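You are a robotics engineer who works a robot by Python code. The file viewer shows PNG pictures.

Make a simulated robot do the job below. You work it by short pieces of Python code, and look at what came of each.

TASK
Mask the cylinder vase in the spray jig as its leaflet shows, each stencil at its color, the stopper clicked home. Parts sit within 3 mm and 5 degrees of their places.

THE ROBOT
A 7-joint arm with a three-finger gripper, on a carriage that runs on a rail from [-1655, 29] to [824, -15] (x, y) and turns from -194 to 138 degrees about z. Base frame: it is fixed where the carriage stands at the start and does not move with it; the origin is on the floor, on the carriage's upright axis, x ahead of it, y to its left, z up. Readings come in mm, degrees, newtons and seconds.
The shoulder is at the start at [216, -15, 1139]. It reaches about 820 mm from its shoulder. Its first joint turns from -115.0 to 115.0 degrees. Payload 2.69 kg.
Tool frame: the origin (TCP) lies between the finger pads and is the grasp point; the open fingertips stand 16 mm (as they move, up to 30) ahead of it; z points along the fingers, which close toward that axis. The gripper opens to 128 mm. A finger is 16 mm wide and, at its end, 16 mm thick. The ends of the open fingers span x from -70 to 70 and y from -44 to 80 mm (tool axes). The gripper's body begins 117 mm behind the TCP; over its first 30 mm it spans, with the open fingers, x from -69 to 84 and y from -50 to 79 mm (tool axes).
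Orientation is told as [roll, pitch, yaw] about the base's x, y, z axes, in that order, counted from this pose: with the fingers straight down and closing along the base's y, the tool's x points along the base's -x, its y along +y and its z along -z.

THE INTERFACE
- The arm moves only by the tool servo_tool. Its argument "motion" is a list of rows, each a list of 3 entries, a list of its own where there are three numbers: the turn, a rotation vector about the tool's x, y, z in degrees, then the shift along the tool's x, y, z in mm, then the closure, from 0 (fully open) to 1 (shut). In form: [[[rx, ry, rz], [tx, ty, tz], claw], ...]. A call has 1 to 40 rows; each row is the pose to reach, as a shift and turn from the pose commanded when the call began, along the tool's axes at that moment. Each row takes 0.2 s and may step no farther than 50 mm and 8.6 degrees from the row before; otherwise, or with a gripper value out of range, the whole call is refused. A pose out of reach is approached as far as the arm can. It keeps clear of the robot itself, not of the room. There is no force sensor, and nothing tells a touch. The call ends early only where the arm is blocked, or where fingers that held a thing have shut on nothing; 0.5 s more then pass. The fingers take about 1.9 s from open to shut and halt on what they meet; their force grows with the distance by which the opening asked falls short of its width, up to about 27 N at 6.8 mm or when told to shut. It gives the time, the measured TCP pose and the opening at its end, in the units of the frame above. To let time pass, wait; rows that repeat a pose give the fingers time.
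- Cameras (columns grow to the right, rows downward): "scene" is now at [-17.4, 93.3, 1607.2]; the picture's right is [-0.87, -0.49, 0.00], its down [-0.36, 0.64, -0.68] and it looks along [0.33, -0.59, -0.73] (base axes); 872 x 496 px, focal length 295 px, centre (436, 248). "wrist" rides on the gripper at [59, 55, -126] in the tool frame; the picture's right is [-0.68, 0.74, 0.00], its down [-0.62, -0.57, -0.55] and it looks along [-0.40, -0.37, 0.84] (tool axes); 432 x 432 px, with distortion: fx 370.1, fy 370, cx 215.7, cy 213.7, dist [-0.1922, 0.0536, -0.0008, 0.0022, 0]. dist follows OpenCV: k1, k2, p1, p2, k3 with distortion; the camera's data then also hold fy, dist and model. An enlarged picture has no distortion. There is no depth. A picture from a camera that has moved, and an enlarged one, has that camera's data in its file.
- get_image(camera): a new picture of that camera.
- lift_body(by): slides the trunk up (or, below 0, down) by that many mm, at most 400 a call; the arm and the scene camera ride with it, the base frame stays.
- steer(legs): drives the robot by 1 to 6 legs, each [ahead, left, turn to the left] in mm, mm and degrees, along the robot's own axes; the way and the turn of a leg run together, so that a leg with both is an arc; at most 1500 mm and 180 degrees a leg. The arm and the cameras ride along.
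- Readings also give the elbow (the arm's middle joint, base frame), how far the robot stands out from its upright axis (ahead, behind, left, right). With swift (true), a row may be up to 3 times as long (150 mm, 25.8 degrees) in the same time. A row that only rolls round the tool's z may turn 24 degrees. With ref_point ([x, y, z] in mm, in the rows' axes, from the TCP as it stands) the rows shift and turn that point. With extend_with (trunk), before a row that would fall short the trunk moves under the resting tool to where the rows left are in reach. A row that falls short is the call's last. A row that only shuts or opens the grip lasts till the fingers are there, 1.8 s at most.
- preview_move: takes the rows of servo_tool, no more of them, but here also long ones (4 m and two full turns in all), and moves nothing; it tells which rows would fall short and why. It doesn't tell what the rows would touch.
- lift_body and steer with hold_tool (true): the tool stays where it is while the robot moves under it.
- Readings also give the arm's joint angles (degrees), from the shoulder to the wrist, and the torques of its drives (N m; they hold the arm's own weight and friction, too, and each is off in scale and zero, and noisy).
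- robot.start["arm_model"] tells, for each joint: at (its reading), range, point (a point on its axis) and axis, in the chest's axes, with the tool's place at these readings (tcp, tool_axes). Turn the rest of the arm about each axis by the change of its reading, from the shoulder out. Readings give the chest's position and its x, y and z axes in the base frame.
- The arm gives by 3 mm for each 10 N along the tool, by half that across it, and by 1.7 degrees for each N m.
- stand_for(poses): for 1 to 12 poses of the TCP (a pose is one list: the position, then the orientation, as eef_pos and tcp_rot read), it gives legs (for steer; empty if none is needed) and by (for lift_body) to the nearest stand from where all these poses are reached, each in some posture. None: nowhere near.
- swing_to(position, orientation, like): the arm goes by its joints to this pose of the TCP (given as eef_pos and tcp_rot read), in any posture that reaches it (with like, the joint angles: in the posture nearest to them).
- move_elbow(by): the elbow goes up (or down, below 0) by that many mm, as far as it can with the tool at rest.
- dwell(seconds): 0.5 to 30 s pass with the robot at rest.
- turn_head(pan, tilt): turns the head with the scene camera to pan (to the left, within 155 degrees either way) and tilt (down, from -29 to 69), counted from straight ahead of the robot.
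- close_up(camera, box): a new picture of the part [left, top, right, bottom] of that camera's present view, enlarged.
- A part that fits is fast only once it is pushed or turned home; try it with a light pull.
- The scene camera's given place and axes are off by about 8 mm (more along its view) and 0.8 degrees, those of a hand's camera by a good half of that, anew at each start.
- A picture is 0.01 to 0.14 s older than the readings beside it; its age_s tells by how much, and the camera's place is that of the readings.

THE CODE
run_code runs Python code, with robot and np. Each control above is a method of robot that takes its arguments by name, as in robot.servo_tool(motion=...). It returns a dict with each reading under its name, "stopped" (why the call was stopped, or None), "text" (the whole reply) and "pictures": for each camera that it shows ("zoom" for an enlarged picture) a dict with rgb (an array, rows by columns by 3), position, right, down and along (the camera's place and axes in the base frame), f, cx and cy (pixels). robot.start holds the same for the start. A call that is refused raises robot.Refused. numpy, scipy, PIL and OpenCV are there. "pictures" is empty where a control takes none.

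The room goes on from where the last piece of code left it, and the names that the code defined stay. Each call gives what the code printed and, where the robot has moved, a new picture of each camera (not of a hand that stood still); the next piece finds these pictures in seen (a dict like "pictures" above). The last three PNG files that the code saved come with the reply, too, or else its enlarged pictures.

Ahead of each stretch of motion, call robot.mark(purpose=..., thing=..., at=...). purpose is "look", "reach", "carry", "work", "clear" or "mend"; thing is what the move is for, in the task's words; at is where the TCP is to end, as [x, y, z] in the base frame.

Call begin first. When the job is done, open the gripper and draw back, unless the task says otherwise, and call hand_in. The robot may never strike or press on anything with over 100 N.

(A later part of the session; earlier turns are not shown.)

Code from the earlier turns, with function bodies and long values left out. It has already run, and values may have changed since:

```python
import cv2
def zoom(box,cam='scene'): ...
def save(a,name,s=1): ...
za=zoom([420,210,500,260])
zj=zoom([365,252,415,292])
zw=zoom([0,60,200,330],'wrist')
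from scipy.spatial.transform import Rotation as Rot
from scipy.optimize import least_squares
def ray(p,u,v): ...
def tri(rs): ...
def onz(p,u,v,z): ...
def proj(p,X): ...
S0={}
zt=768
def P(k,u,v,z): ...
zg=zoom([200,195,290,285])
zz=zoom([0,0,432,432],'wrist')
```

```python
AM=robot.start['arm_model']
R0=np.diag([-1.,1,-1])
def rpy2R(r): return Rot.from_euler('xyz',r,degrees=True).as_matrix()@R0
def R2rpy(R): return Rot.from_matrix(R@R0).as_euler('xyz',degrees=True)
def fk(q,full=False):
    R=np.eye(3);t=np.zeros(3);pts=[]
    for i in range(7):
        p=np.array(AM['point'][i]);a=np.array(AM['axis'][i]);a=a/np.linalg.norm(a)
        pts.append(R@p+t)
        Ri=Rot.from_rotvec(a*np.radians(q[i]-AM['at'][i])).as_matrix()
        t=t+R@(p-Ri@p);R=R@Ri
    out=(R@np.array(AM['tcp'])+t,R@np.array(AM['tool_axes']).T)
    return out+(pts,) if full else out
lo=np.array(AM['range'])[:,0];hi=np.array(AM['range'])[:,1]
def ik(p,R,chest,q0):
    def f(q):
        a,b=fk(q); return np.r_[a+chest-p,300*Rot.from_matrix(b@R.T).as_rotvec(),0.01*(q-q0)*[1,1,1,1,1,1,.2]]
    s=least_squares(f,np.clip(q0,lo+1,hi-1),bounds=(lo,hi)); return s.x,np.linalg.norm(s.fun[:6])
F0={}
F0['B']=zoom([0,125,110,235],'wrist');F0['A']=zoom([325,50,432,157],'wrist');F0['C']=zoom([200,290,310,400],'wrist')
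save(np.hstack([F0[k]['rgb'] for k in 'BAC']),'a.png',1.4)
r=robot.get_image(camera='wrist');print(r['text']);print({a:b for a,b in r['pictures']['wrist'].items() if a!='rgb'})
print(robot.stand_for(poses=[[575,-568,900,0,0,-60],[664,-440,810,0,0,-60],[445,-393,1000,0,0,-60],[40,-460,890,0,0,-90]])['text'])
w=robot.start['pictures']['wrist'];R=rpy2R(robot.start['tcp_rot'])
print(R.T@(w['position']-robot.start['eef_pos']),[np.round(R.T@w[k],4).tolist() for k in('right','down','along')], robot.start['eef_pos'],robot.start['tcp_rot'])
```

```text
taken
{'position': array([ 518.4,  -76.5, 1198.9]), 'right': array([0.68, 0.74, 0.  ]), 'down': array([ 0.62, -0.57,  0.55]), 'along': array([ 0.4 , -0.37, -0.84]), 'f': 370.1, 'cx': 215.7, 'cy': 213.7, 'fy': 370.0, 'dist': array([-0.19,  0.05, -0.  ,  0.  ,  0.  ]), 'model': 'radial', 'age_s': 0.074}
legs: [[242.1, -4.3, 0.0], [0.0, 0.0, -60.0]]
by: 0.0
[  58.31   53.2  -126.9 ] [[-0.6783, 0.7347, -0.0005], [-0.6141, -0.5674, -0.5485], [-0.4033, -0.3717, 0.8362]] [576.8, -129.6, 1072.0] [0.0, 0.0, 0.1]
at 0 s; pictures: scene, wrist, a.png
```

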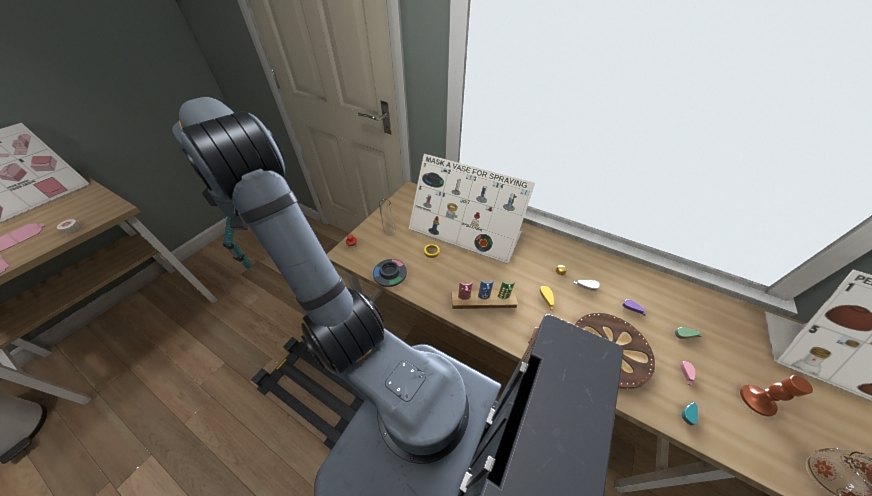

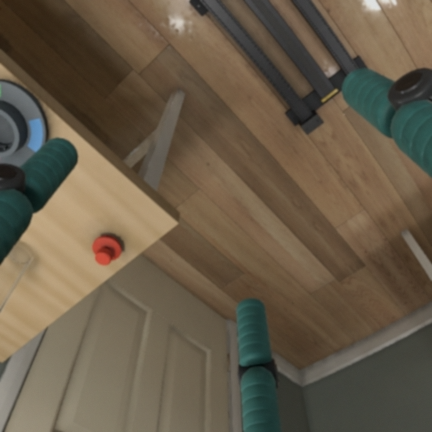

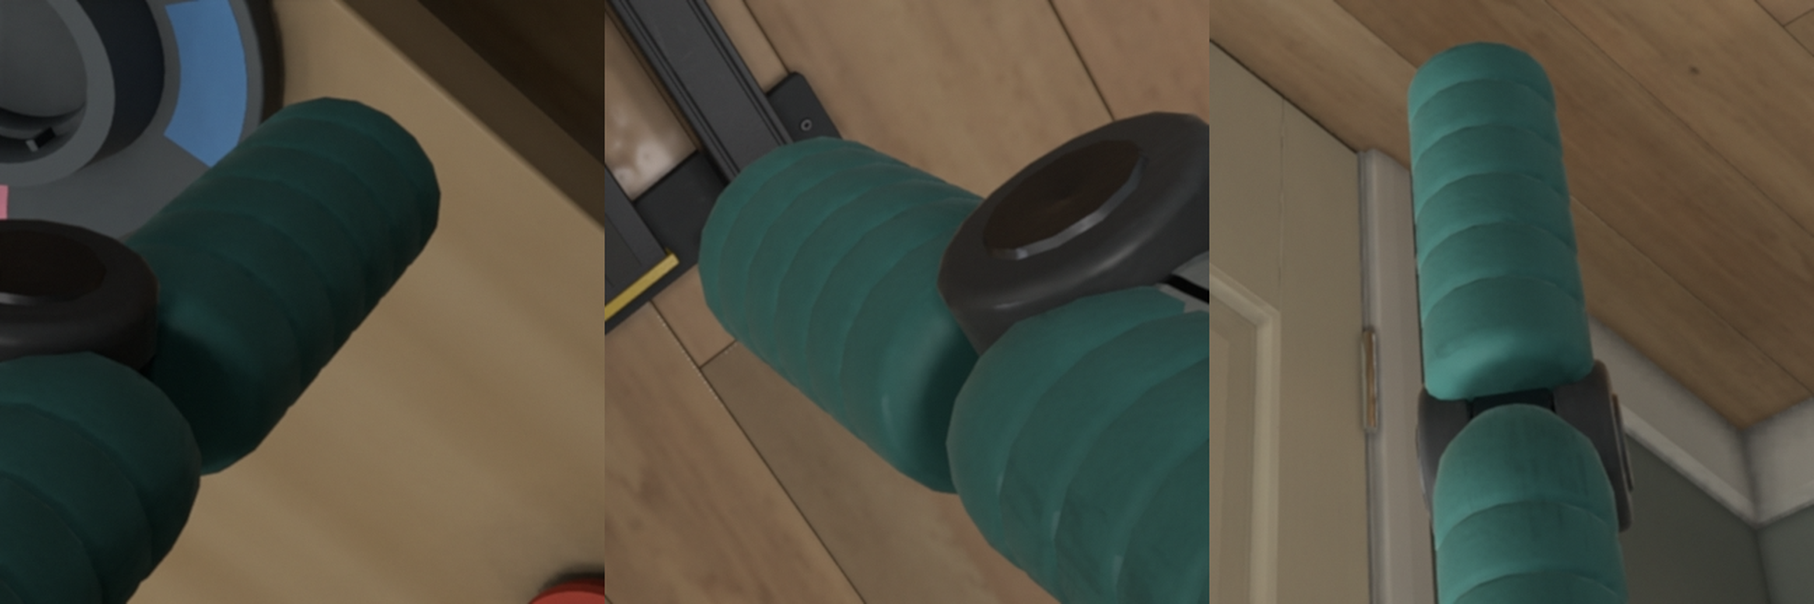

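```python
def circ(c,r,n=90,a0=0,a1=360,R=None):
    a=np.radians(np.linspace(a0,a1,n)); X=np.stack([r*np.cos(a),r*np.sin(a),0*a],1)
    return (X if R is None else X@R.T)+np.array(c)
def overlay(p,curves,s=2,col=(255,255,0),gain=1):
    im=cv2.resize(np.clip(p['rgb']*float(gain),0,255).astype(np.uint8),None,fx=s,fy=s,interpolation=cv2.INTER_CUBIC).copy()
    for X in curves:
        uv=proj(p,X)*s-0.5
        if len(uv)==1: cv2.circle(im,tuple(np.round(uv[0]*16).astype(int)),48,col,1,cv2.LINE_AA,4)
        else: cv2.polylines(im,[np.round(uv*16).astype(np.int32)],False,col,1,cv2.LINE_AA,4)
    return im
p0=np.array(robot.start['eef_pos']);Rs=rpy2R(robot.start['tcp_rot'])
cs=[]
for a in (90,-30,210):
    for z in (16,10,0,-10,-20):
        cs.append(circ([72*np.cos(np.radians(a)),72*np.sin(np.radians(a)),z],8)@Rs.T+p0)
save(np.hstack([overlay(F0[k],cs,1.5) for k in 'BAC']),'a.png')
def Rz(a): return Rot.from_euler('z',a,degrees=True).as_matrix()
def uv_(a): return np.array([np.cos(np.radians(a)),np.sin(np.radians(a)),0])
def Rtab(az,tilt,outer):
    psi=az-{'A':90,'B':210,'C':330}[outer]
    return Rot.from_rotvec(np.radians(tilt)*uv_(az+90)).as_matrix()@Rz(psi)@R0
J=np.array([445,-393,0.])
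for hd in (0,-40):
  for outer in 'AB':
    print(hd,outer)
    ch=np.array([230,-4,1159.])
    for nm,p,az in [('rackp',[155,-395,890],121),('rackg',[45,-460,890],121),('blue',J+36*uv_(35)+[0,0,900],35),('green',J+36*uv_(155)+[0,0,900],155),('pink',J+36*uv_(275)+[0,0,900],275)]:
        best=[]
        for q7 in (-120,0,120):
            q,e=ik(Rz(-hd)@(np.array(p)-ch),Rz(-hd)@Rtab(az,20,outer),np.zeros(3),np.array([60+hd,20,24,88,-23,80,q7]));best.append((round(e,1),q))
        best.sort(key=lambda t:t[0]);print(nm,best[0])
```

```text
0 A
rackp (np.float64(0.0), array([ 99.4 ,  36.44,  31.58, 147.  , -74.94, -22.82, -80.11]))
rackg (np.float64(0.0), array([ 112.  ,   23.87,   39.72,  118.96, -121.49,  -29.38,  -26.75]))
blue (np.float64(0.0), array([ 52.73,  -4.43,  31.07, 139.17, -66.45,  26.83,  57.84]))
green (np.float64(0.0), array([ 23.03,  88.8 ,  34.47, 128.61,  45.77,  29.23, 125.55]))
pink (np.float64(0.0), array([  68.78,    4.86,   45.39,  100.27, -158.08,  -63.34,  -64.96]))
0 B
rackp (np.float64(0.0), array([  52.65,   93.98,   40.42,  117.02,   35.88,   33.81, -106.77]))
rackg (np.float64(0.0), array([ 75.44,  70.94,  48.38,  96.49,  21.11,  45.31, -95.7 ]))
blue (np.float64(0.0), array([ 34.32,  25.02,  31.76, 136.85, -71.31,  25.61, 172.  ]))
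green (np.float64(0.0), array([  23.03,   88.8 ,   34.47,  128.61,   45.77,   29.23, -114.45]))
pink (np.float64(0.0), array([  56.82,   21.47,   46.42,   97.77,  -15.  ,   65.33, -163.03]))
-40 A
rackp (np.float64(0.0), array([ 43.09,  65.71,  31.58, 147.  , -87.85, -23.19, -79.97]))
rackg (np.float64(0.0), array([  80.03,   15.29,   35.65,  131.07, -106.26,  -24.38,  -45.43]))
blue (np.float64(0.0), array([ 13.7 , -14.84,  29.93, 143.22, -64.53,  26.43,  66.12]))
green (np.float64(0.0), array([ 86.56, -76.9 ,  28.99, 147.  , -25.51, -19.  , -79.27]))
pink (np.float64(0.0), array([  27.38,    2.98,   41.31,  110.36, -158.42,  -55.96,  -65.8 ]))
-40 B
rackp (np.float64(0.0), array([   8.88,  102.05,   38.25,  123.15,   39.59,   31.88, -114.46]))
rackg (np.float64(0.0), array([  31.46,   79.08,   45.52,  103.61,   23.86,   42.63, -101.9 ]))
blue (np.float64(0.0), array([-22.55,  43.35,  31.72, 136.99, -72.57,  25.26, 172.  ]))
green (np.float64(0.0), array([ -25.35,   97.2 ,   32.86,  133.4 ,   52.12,   27.17, -120.31]))
pink (np.float64(0.0), array([  12.86,   23.62,   42.42,  107.55,  -11.78,   58.3 , -160.02]))
at 0 s; pictures: a.png
```

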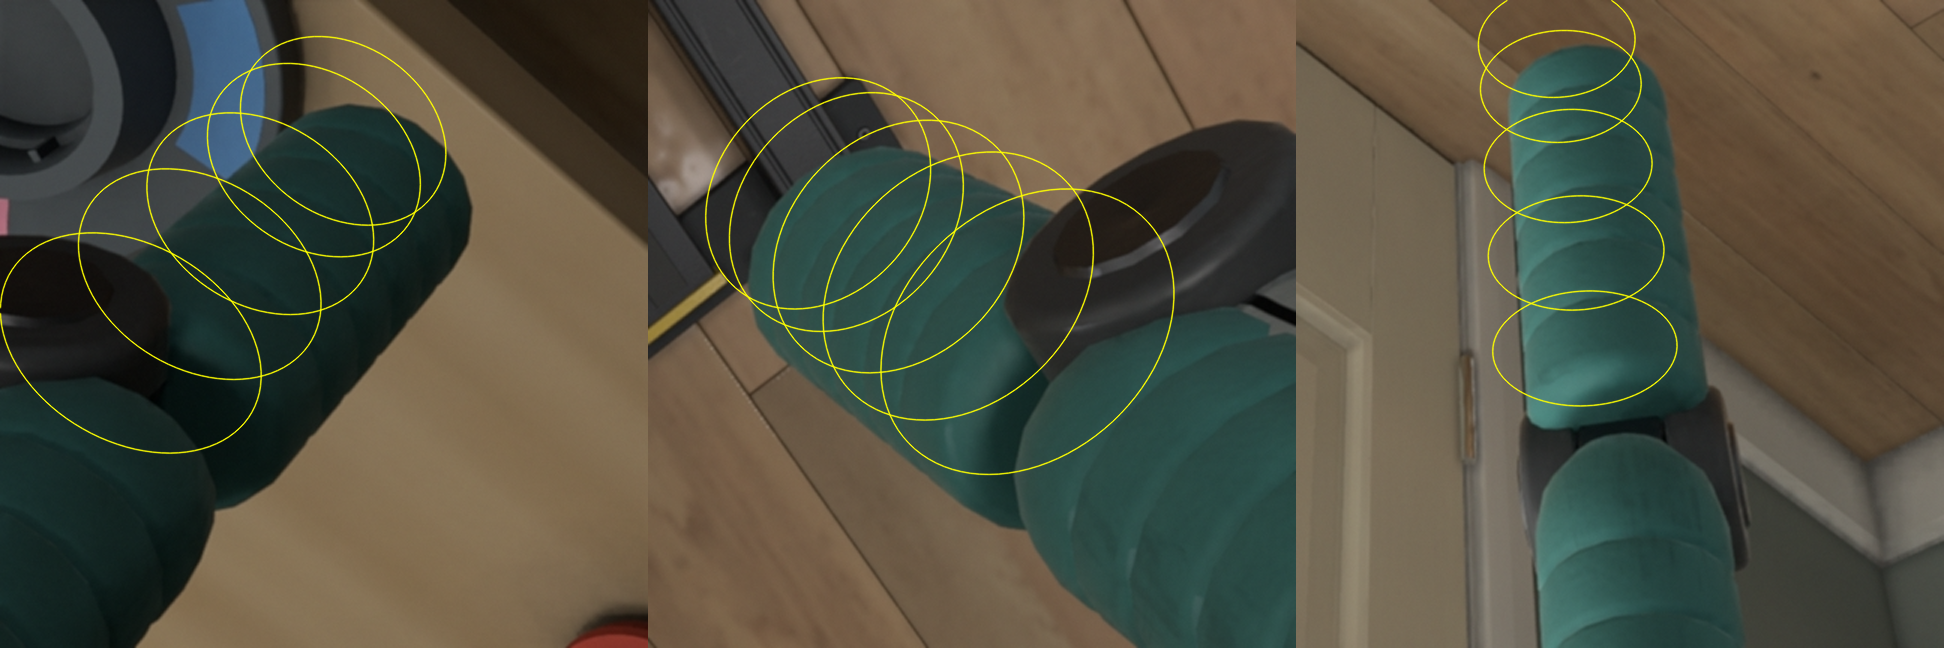

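```python
from scipy import ndimage as ndi
def teal_contour(p,poly):
    a=cv2.GaussianBlur(p['rgb'].astype(np.float32),(0,0),0.8)
    m=((a[...,1]-a[...,0])>2).astype(np.uint8)
    m=cv2.morphologyEx(m,cv2.MORPH_OPEN,np.ones((3,3),np.uint8))
    c=np.vstack([x[:,0] for x in cv2.findContours(m,cv2.RETR_EXTERNAL,cv2.CHAIN_APPROX_NONE)[0] if len(x)>200]).astype(float)
    keep=[any(cv2.pointPolygonTest(np.array(pl,np.float32),(float(x),float(y)),False)>0 for pl in poly) for x,y in c]
    return c[keep]+0.5
fc={}
fc['B']=teal_contour(F0['B'],[[(205,50),(340,50),(340,200),(200,320),(180,300),(260,150),(205,100)],[(100,150),(135,120),(145,135),(110,165)]])
fc['A']=teal_contour(F0['A'],[[(50,80),(250,80),(250,145),(150,200),(200,310),(180,330),(50,250)]])
fc['C']=teal_contour(F0['C'],[[(125,15),(290,15),(290,240),(135,250)]])
Rc0=Rs.T@np.stack([w['right'],w['down'],w['along']],1)   # cam axes in tool
Rc0=Rot.from_matrix(Rc0).as_matrix()
tc0=Rs.T@(w['position']-p0)
def camdirs(p,uv):
    d=np.stack([(uv[:,0]-p['cx'])/p['f'],(uv[:,1]-p['cy'])/p['f'],np.ones(len(uv))],1);return d/np.linalg.norm(d,axis=1)[:,None]
ts=np.linspace(80,260,361)
def finger_res(o,D,az,r,ztip,rho,fil,lean=0):
    X=o+D[:,None,:]*ts[None,:,None]
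    u=uv_(az); 
    X=X-u*(r+lean*(ztip-X[...,2:3]))
    q1=np.hypot(X[...,0],X[...,1])-(rho-fil);q2=X[...,2]-(ztip-fil)
    sd=np.hypot(np.maximum(q1,0),np.maximum(q2,0))+np.minimum(np.maximum(q1,q2),0)-fil
    return sd.min(1)
AZ={'A':90,'B':-30,'C':210}
def f(x):
    Rc=Rot.from_rotvec(np.radians(x[3:6])).as_matrix()@Rc0
    out=[finger_res(tc0+x[:3],camdirs(F0[k],fc[k][::4])@Rc.T,AZ[k],72,16,x[6],x[7],x[8]) for k in 'ABC']
    return np.r_[np.concatenate(out)/0.3,x[:3]/4,x[3:6]/0.45]
s=least_squares(f,[0,0,0,0,0,0,8,5,0],loss='soft_l1');print(s.x,np.std(s.fun[:-6])*0.3,np.sqrt(np.diag(np.linalg.inv(s.jac.T@s.jac))),tc0+s.x[:3])
```

```text
[ -29.46  -29.97 -126.99   -4.51    4.5    -0.35    4.61  207.31   -0.17] 0.8089658233211972 [ 0.67  0.52 11.91  0.38  0.51  0.12  0.11 13.67  0.01] [  28.85   23.23 -253.89]
at 0 s; pictures: none, as the robot has not moved
```

```python
ims=[]
for k in 'BAC':
    im=F0[k]['rgb'].copy()
    for x,y in fc[k].astype(int): im[y,x]=(255,0,0)
    ims.append(im)
save(np.hstack(ims),'a.png',1.5)
s=least_squares(f,[-2,5,0,0,0,0,8,5,0],loss='cauchy',bounds=([-12]*3+[-2]*3+[7,1,-.1],[12]*3+[2]*3+[9,8,.1]));print(s.x,np.median(abs(s.fun[:-6]))*0.3,np.sqrt(np.diag(np.linalg.inv(s.jac.T@s.jac))),tc0+s.x[:3])
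```

```text
[ 2.82  0.69  1.12 -0.14  0.6   0.25  7.89  2.86  0.02] 0.05305155509618809 [0.29 0.41 0.83 0.15 0.11 0.05 0.03 0.95 0.  ] [  61.13   53.89 -125.78]
at 0 s; pictures: a.png
```

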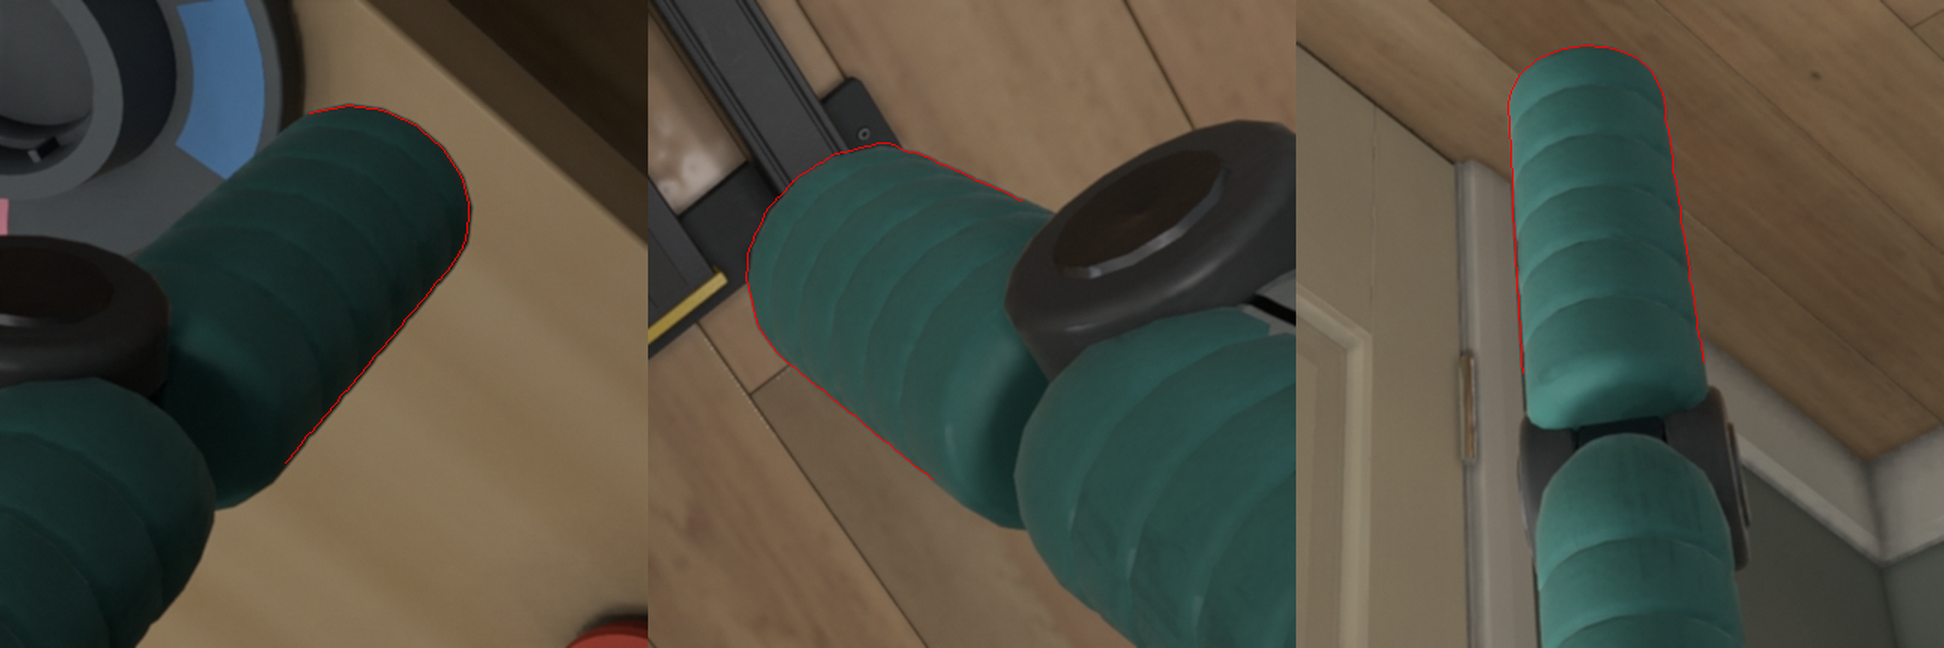

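```python
xf0=s.x.copy()
sc=robot.start['pictures']['scene']
print('leaflet',onz(sc,409,229,768),onz(sc,509,264,768),[onz(sc,424,154,z) for z in (980,1020,1060)],[onz(sc,535,183,z) for z in (980,1020,1060)])
print('ring',P('ring',641,366,784))
robot.mark(purpose='reach',thing='cylinder vase',at=[575,-568,915])
last=robot.steer(legs=[[240,-4.3,0]],hold_tool=True)
print(last['text'])
```

```text
leaflet [ 514.4  -622.72  768.  ] [  90.98 -646.68  768.  ] [array([ 570.14, -847.53,  980.  ]), array([ 532.67, -787.53, 1020.  ]), array([ 495.2 , -727.52, 1060.  ])] [array([ 113.3 , -871.03,  980.  ]), array([ 104.96, -809.53, 1020.  ]), array([  96.63, -748.03, 1060.  ])]
ring [ 367.35 -556.17  784.  ]
time_s: 5.5
eef_pos: [576.3, -130.5, 1072.7]
tcp_rot: [0.0, 0.0, 0.2]
gripper_width: 128.1
joint angles: [6.2, 35.9, -17.8, 139.2, -18.9, 68.8, -61.0]
joint torques: [0.24, -0.49, -2.29, -6.59, -0.06, -0.02, 0.09]
elbow: [416.6, 15.8, 1441.4]
trunk travel left (down, up): [-776.0, 214.0]
robot x, y, heading: [239.2, 0.0, 0.2]
stands out: [798.0, 2106.0, 233.0, 219.0]
chest position: [238.2, -5.3, 1158.1]
chest axes: [[1.0, 0.0016, 0.0002], [-0.0016, 1.0, 0.0001], [-0.0002, -0.0001, 1.0]]
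head pan, tilt: [-60.6, 47.2]
at 5 s; pictures: scene, wrist
```

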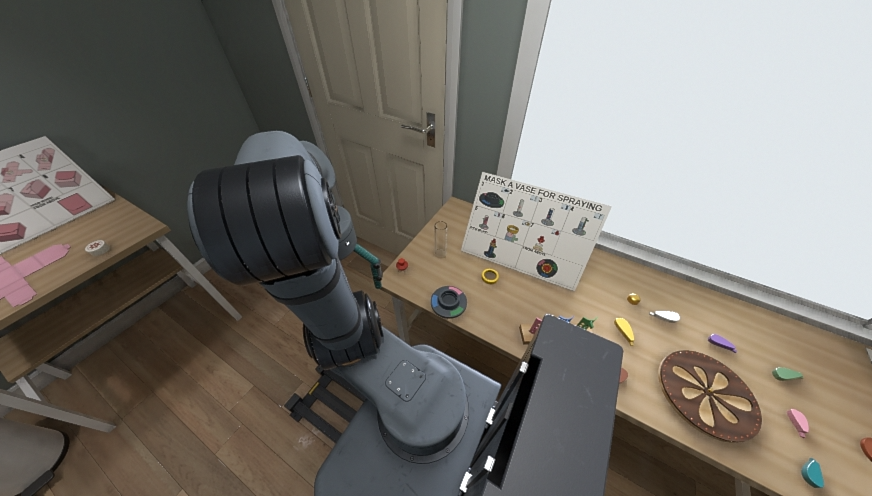

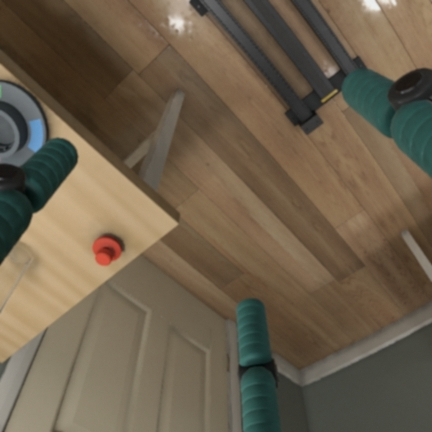

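```python
def pose(r=None):
    r=r or last; return np.array(r['eef_pos'],float),rpy2R(r['tcp_rot'])
def camR(p): return Rot.from_matrix(np.stack([p['right'],p['down'],p['along']],1)).as_matrix()
def chk(w):
    p,R=pose();print('cam in tool',R.T@(w['position']-p),Rot.from_matrix(R.T@camR(w)@Rc0.T).as_rotvec(degrees=True))
chk(seen['wrist'])
def zat(X,half,cam='scene',pic=None):
    pic=pic or robot.get_image(camera=cam)['pictures'][cam]
    u,v=proj(pic,np.array(X,float))[0];H,Wd=pic['rgb'].shape[:2]
    hx=half*Wd/H
    u=min(max(u,hx),Wd-hx);v=min(max(v,half),H-half)
    return zoom([u-hx,v-half,u+hx,v+half],cam)
sc1=seen['scene'];print(sc1['position'])
S1={k:zat(X,28,pic=sc1) for k,X in dict(jig=[445,-393,790],vase=[575,-568,840],stop=[664,-440,785],ring=[367,-556,780]).items()}
W1=zat([445,-393,790],50,'wrist',seen['wrist'])
from scipy.interpolate import PchipInterpolator
from scipy.spatial.transform import RotationSpline, Slerp
claw=0.0
def plan(wps,v=180,wv=35,start=None,minrows=3):
    """wps: (pos,R,claw); smooth eased path through them -> list of (pos,R,claw)"""
    p,R=start or pose()
    Ps=[p]+[np.array(w[0],float) for w in wps];Rs_=[R]+[w[1] for w in wps];Cs=[claw]+[w[2] for w in wps]
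    T=[0]
    for i in range(1,len(Ps)):
        vi=wps[i-1][3] if len(wps[i-1])>3 else v
        T.append(T[-1]+max(np.linalg.norm(Ps[i]-Ps[i-1])/vi,np.degrees(Rot.from_matrix(Rs_[i]@Rs_[i-1].T).magnitude())/wv,abs(Cs[i]-Cs[i-1])*2,1e-3))
    T=np.array(T);ip=PchipInterpolator(T,np.array(Ps));sl=Slerp(T,Rot.from_matrix(Rs_))
    n=max(minrows,int(np.ceil(T[-1]/0.2))+2)
    wt=np.ones(n);wt[0]=wt[-1]=0.35
    if n>4: wt[1]=wt[-2]=0.7
    tt=np.clip(np.cumsum(wt)/wt.sum()*T[-1],0,T[-1])
    return [(ip(t),sl(t).as_matrix(),float(np.interp(t,T,Cs))) for t in tt]
def rows_of(path,start=None):
    p,R=start or pose()
    return [[Rot.from_matrix(R.T@Ri).as_rotvec(degrees=True).tolist(),(R.T@(pi-p)).tolist(),float(c)] for pi,Ri,c in path]
def brief(r): print({k:r[k] for k in('stopped','time_s','eef_pos','tcp_rot','gripper_width','joint angles','joint torques','chest position')})
def go(wps,start=None,**kw):
    global last,claw,cmd
    path=plan(wps,start=start,**kw)
    last=robot.servo_tool(motion=rows_of(path,start));claw=path[-1][2];cmd=path[-1][:2];brief(last);return last
def Ryaw(psi): return Rz(psi)@R0
pv=robot.preview_move(motion=rows_of(plan([([530,-345,985],Ryaw(-90),0),([575,-568,985],Ryaw(-90),0.3),([575,-568,915],Ryaw(-90),0.3)])))
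print(pv['text'])
save(S1['jig']['rgb'],'a.png',1.5);save(S1['vase']['rgb'],'b.png',1.5)
```

```text
cam in tool [  60.01   55.51 -125.7 ] [-0.03 -0.09  0.05]
[ 220.8   88.7 1607. ]
every row is in reach
at 5 s; pictures: scene, wrist, a.png, b.png
```

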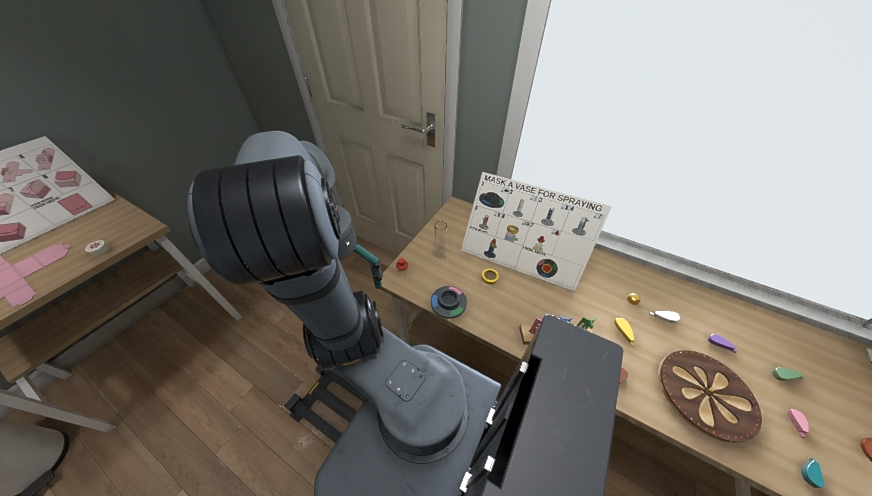

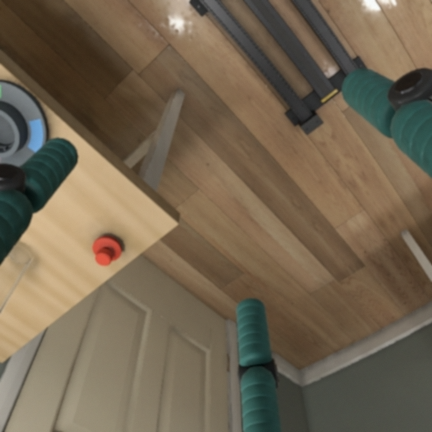

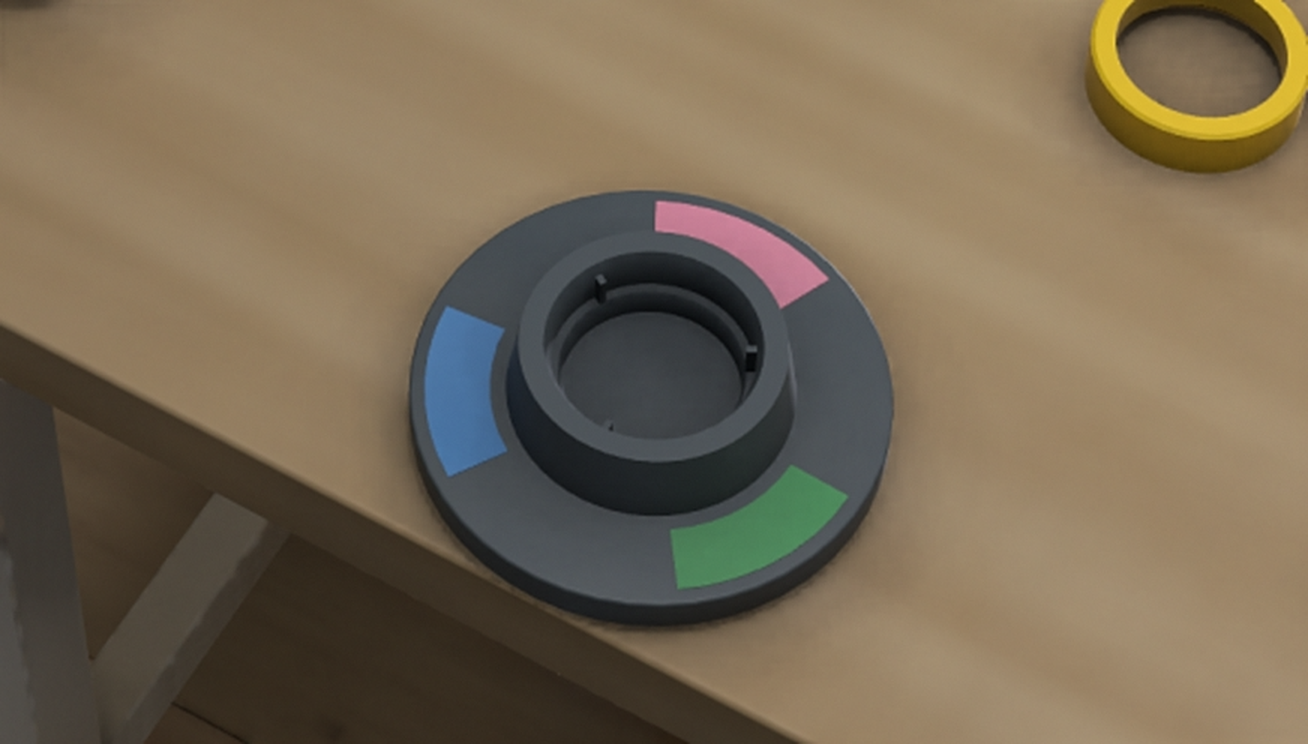

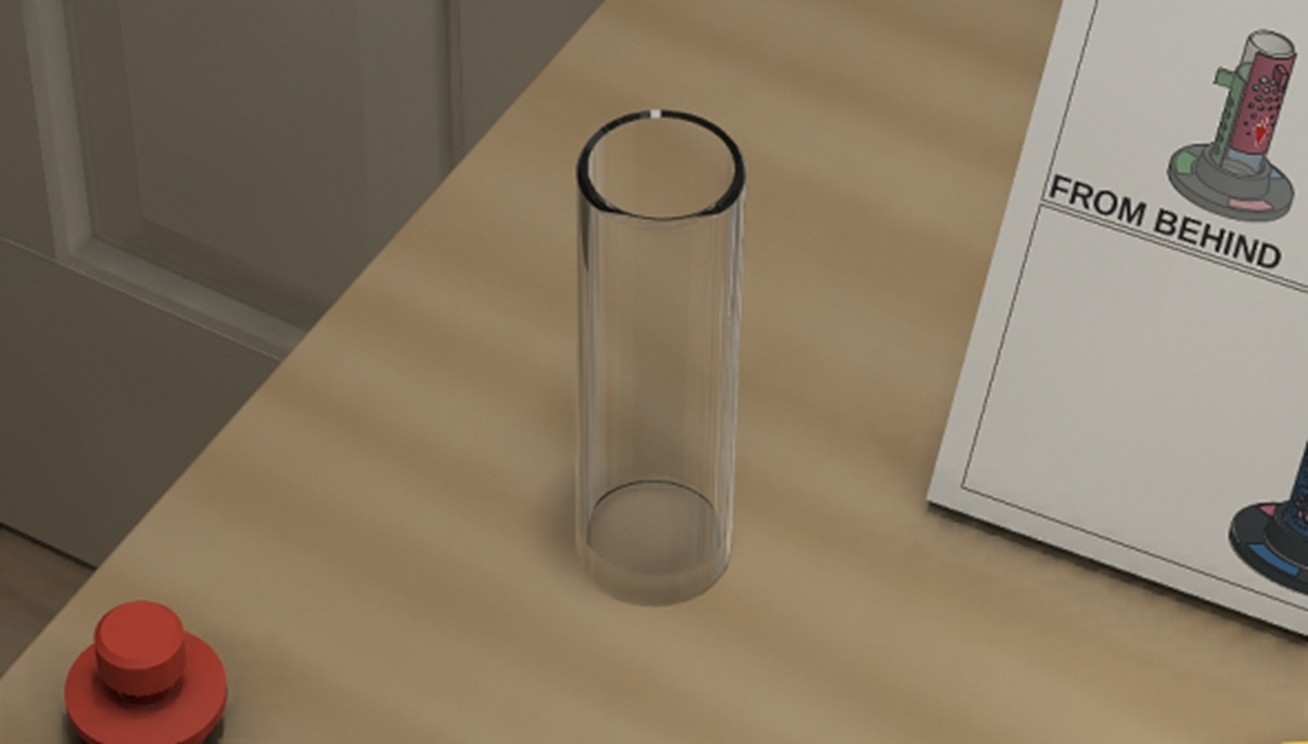

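```python
robot.mark(purpose='reach',thing='cylinder vase',at=[575,-568,915])
go([([565,-350,1000],Ryaw(-95),0.0)])
chk(last['pictures']['wrist'])
V={}
def snap(name,targets):
    wp=last['pictures'].get('wrist') or robot.get_image(camera='wrist')['pictures']['wrist']
    d=dict(p=pose()[0],R=pose()[1],cmd=cmd,w=wp,r={k:v for k,v in last.items() if k!='pictures'})
    for k,(X,h) in targets.items(): d[k]=zat(X,h,'wrist',wp)
    V[name]=d;return d
d=snap('v1',dict(jig=([445,-393,785],80),ring=([367,-556,780],45),vase=([575,-568,845],100)))
save(np.hstack([d[k]['rgb'] for k in('jig','ring','vase')]),'a.png',1.5)
```

```text
{'stopped': None, 'time_s': 9.1, 'eef_pos': [565.8, -349.4, 998.8], 'tcp_rot': [-0.1, 0.1, -95.4], 'gripper_width': 128.1, 'joint angles': [11.7, 58.6, 22.1, 111.3, -14.4, 54.6, 10.6], 'joint torques': [-0.08, 0.41, -10.74, -5.64, 0.04, -0.17, -0.04], 'chest position': [238.7, -5.4, 1158.4]}
Traceback (most recent call last):
  File "code12", line 4, in <module>
    chk(last['pictures']['wrist'])
        ~~~~~~~~~~~~~~~~^^^^^^^^^
KeyError: 'wrist'
at 9 s; pictures: scene, wrist
```

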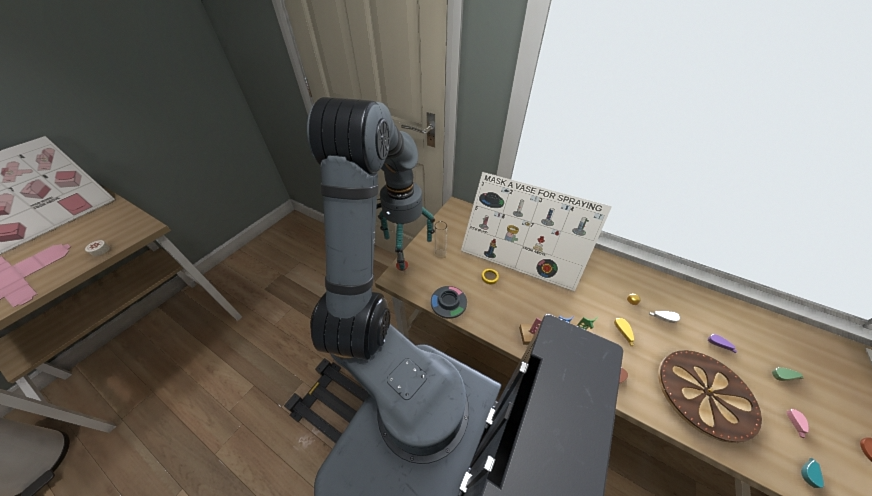

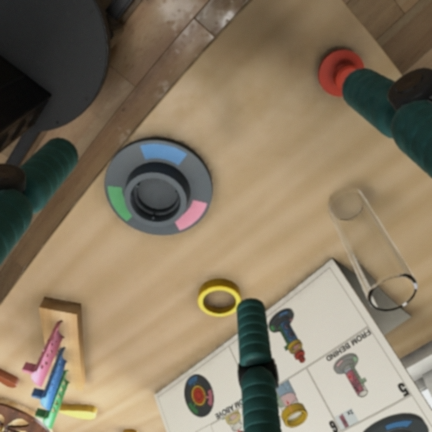

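```python
chk(seen['wrist'])
V={}
def snap(name,targets):
    wp=robot.get_image(camera='wrist')['pictures']['wrist']
    d=dict(p=pose()[0],R=pose()[1],cmd=cmd,w=wp,r={k:v for k,v in last.items() if k!='pictures'})
    for k,(X,h) in targets.items(): d[k]=zat(X,h,'wrist',wp)
    V[name]=d;return d
d=snap('v1',dict(jig=([450,-385,780],62),hub=([452,-382,785],36),ring=([375,-550,775],40),vase=([585,-560,835],80),rack=([120,-435,830],70),stop=([672,-432,785],40)))
save(np.hstack([d[k]['rgb'] for k in('jig','hub')]),'a.png',2)
save(np.hstack([d[k]['rgb'] for k in('vase','rack')]),'b.png',2)
save(np.hstack([d[k]['rgb'] for k in('ring','stop')]),'c.png',2)
S1['hand']=zat([565,-350,1040],50)
```

```text
cam in tool [  60.09   53.99 -126.79] [-0.05  0.18 -0.22]
at 9 s; pictures: a.png, b.png, c.png
```

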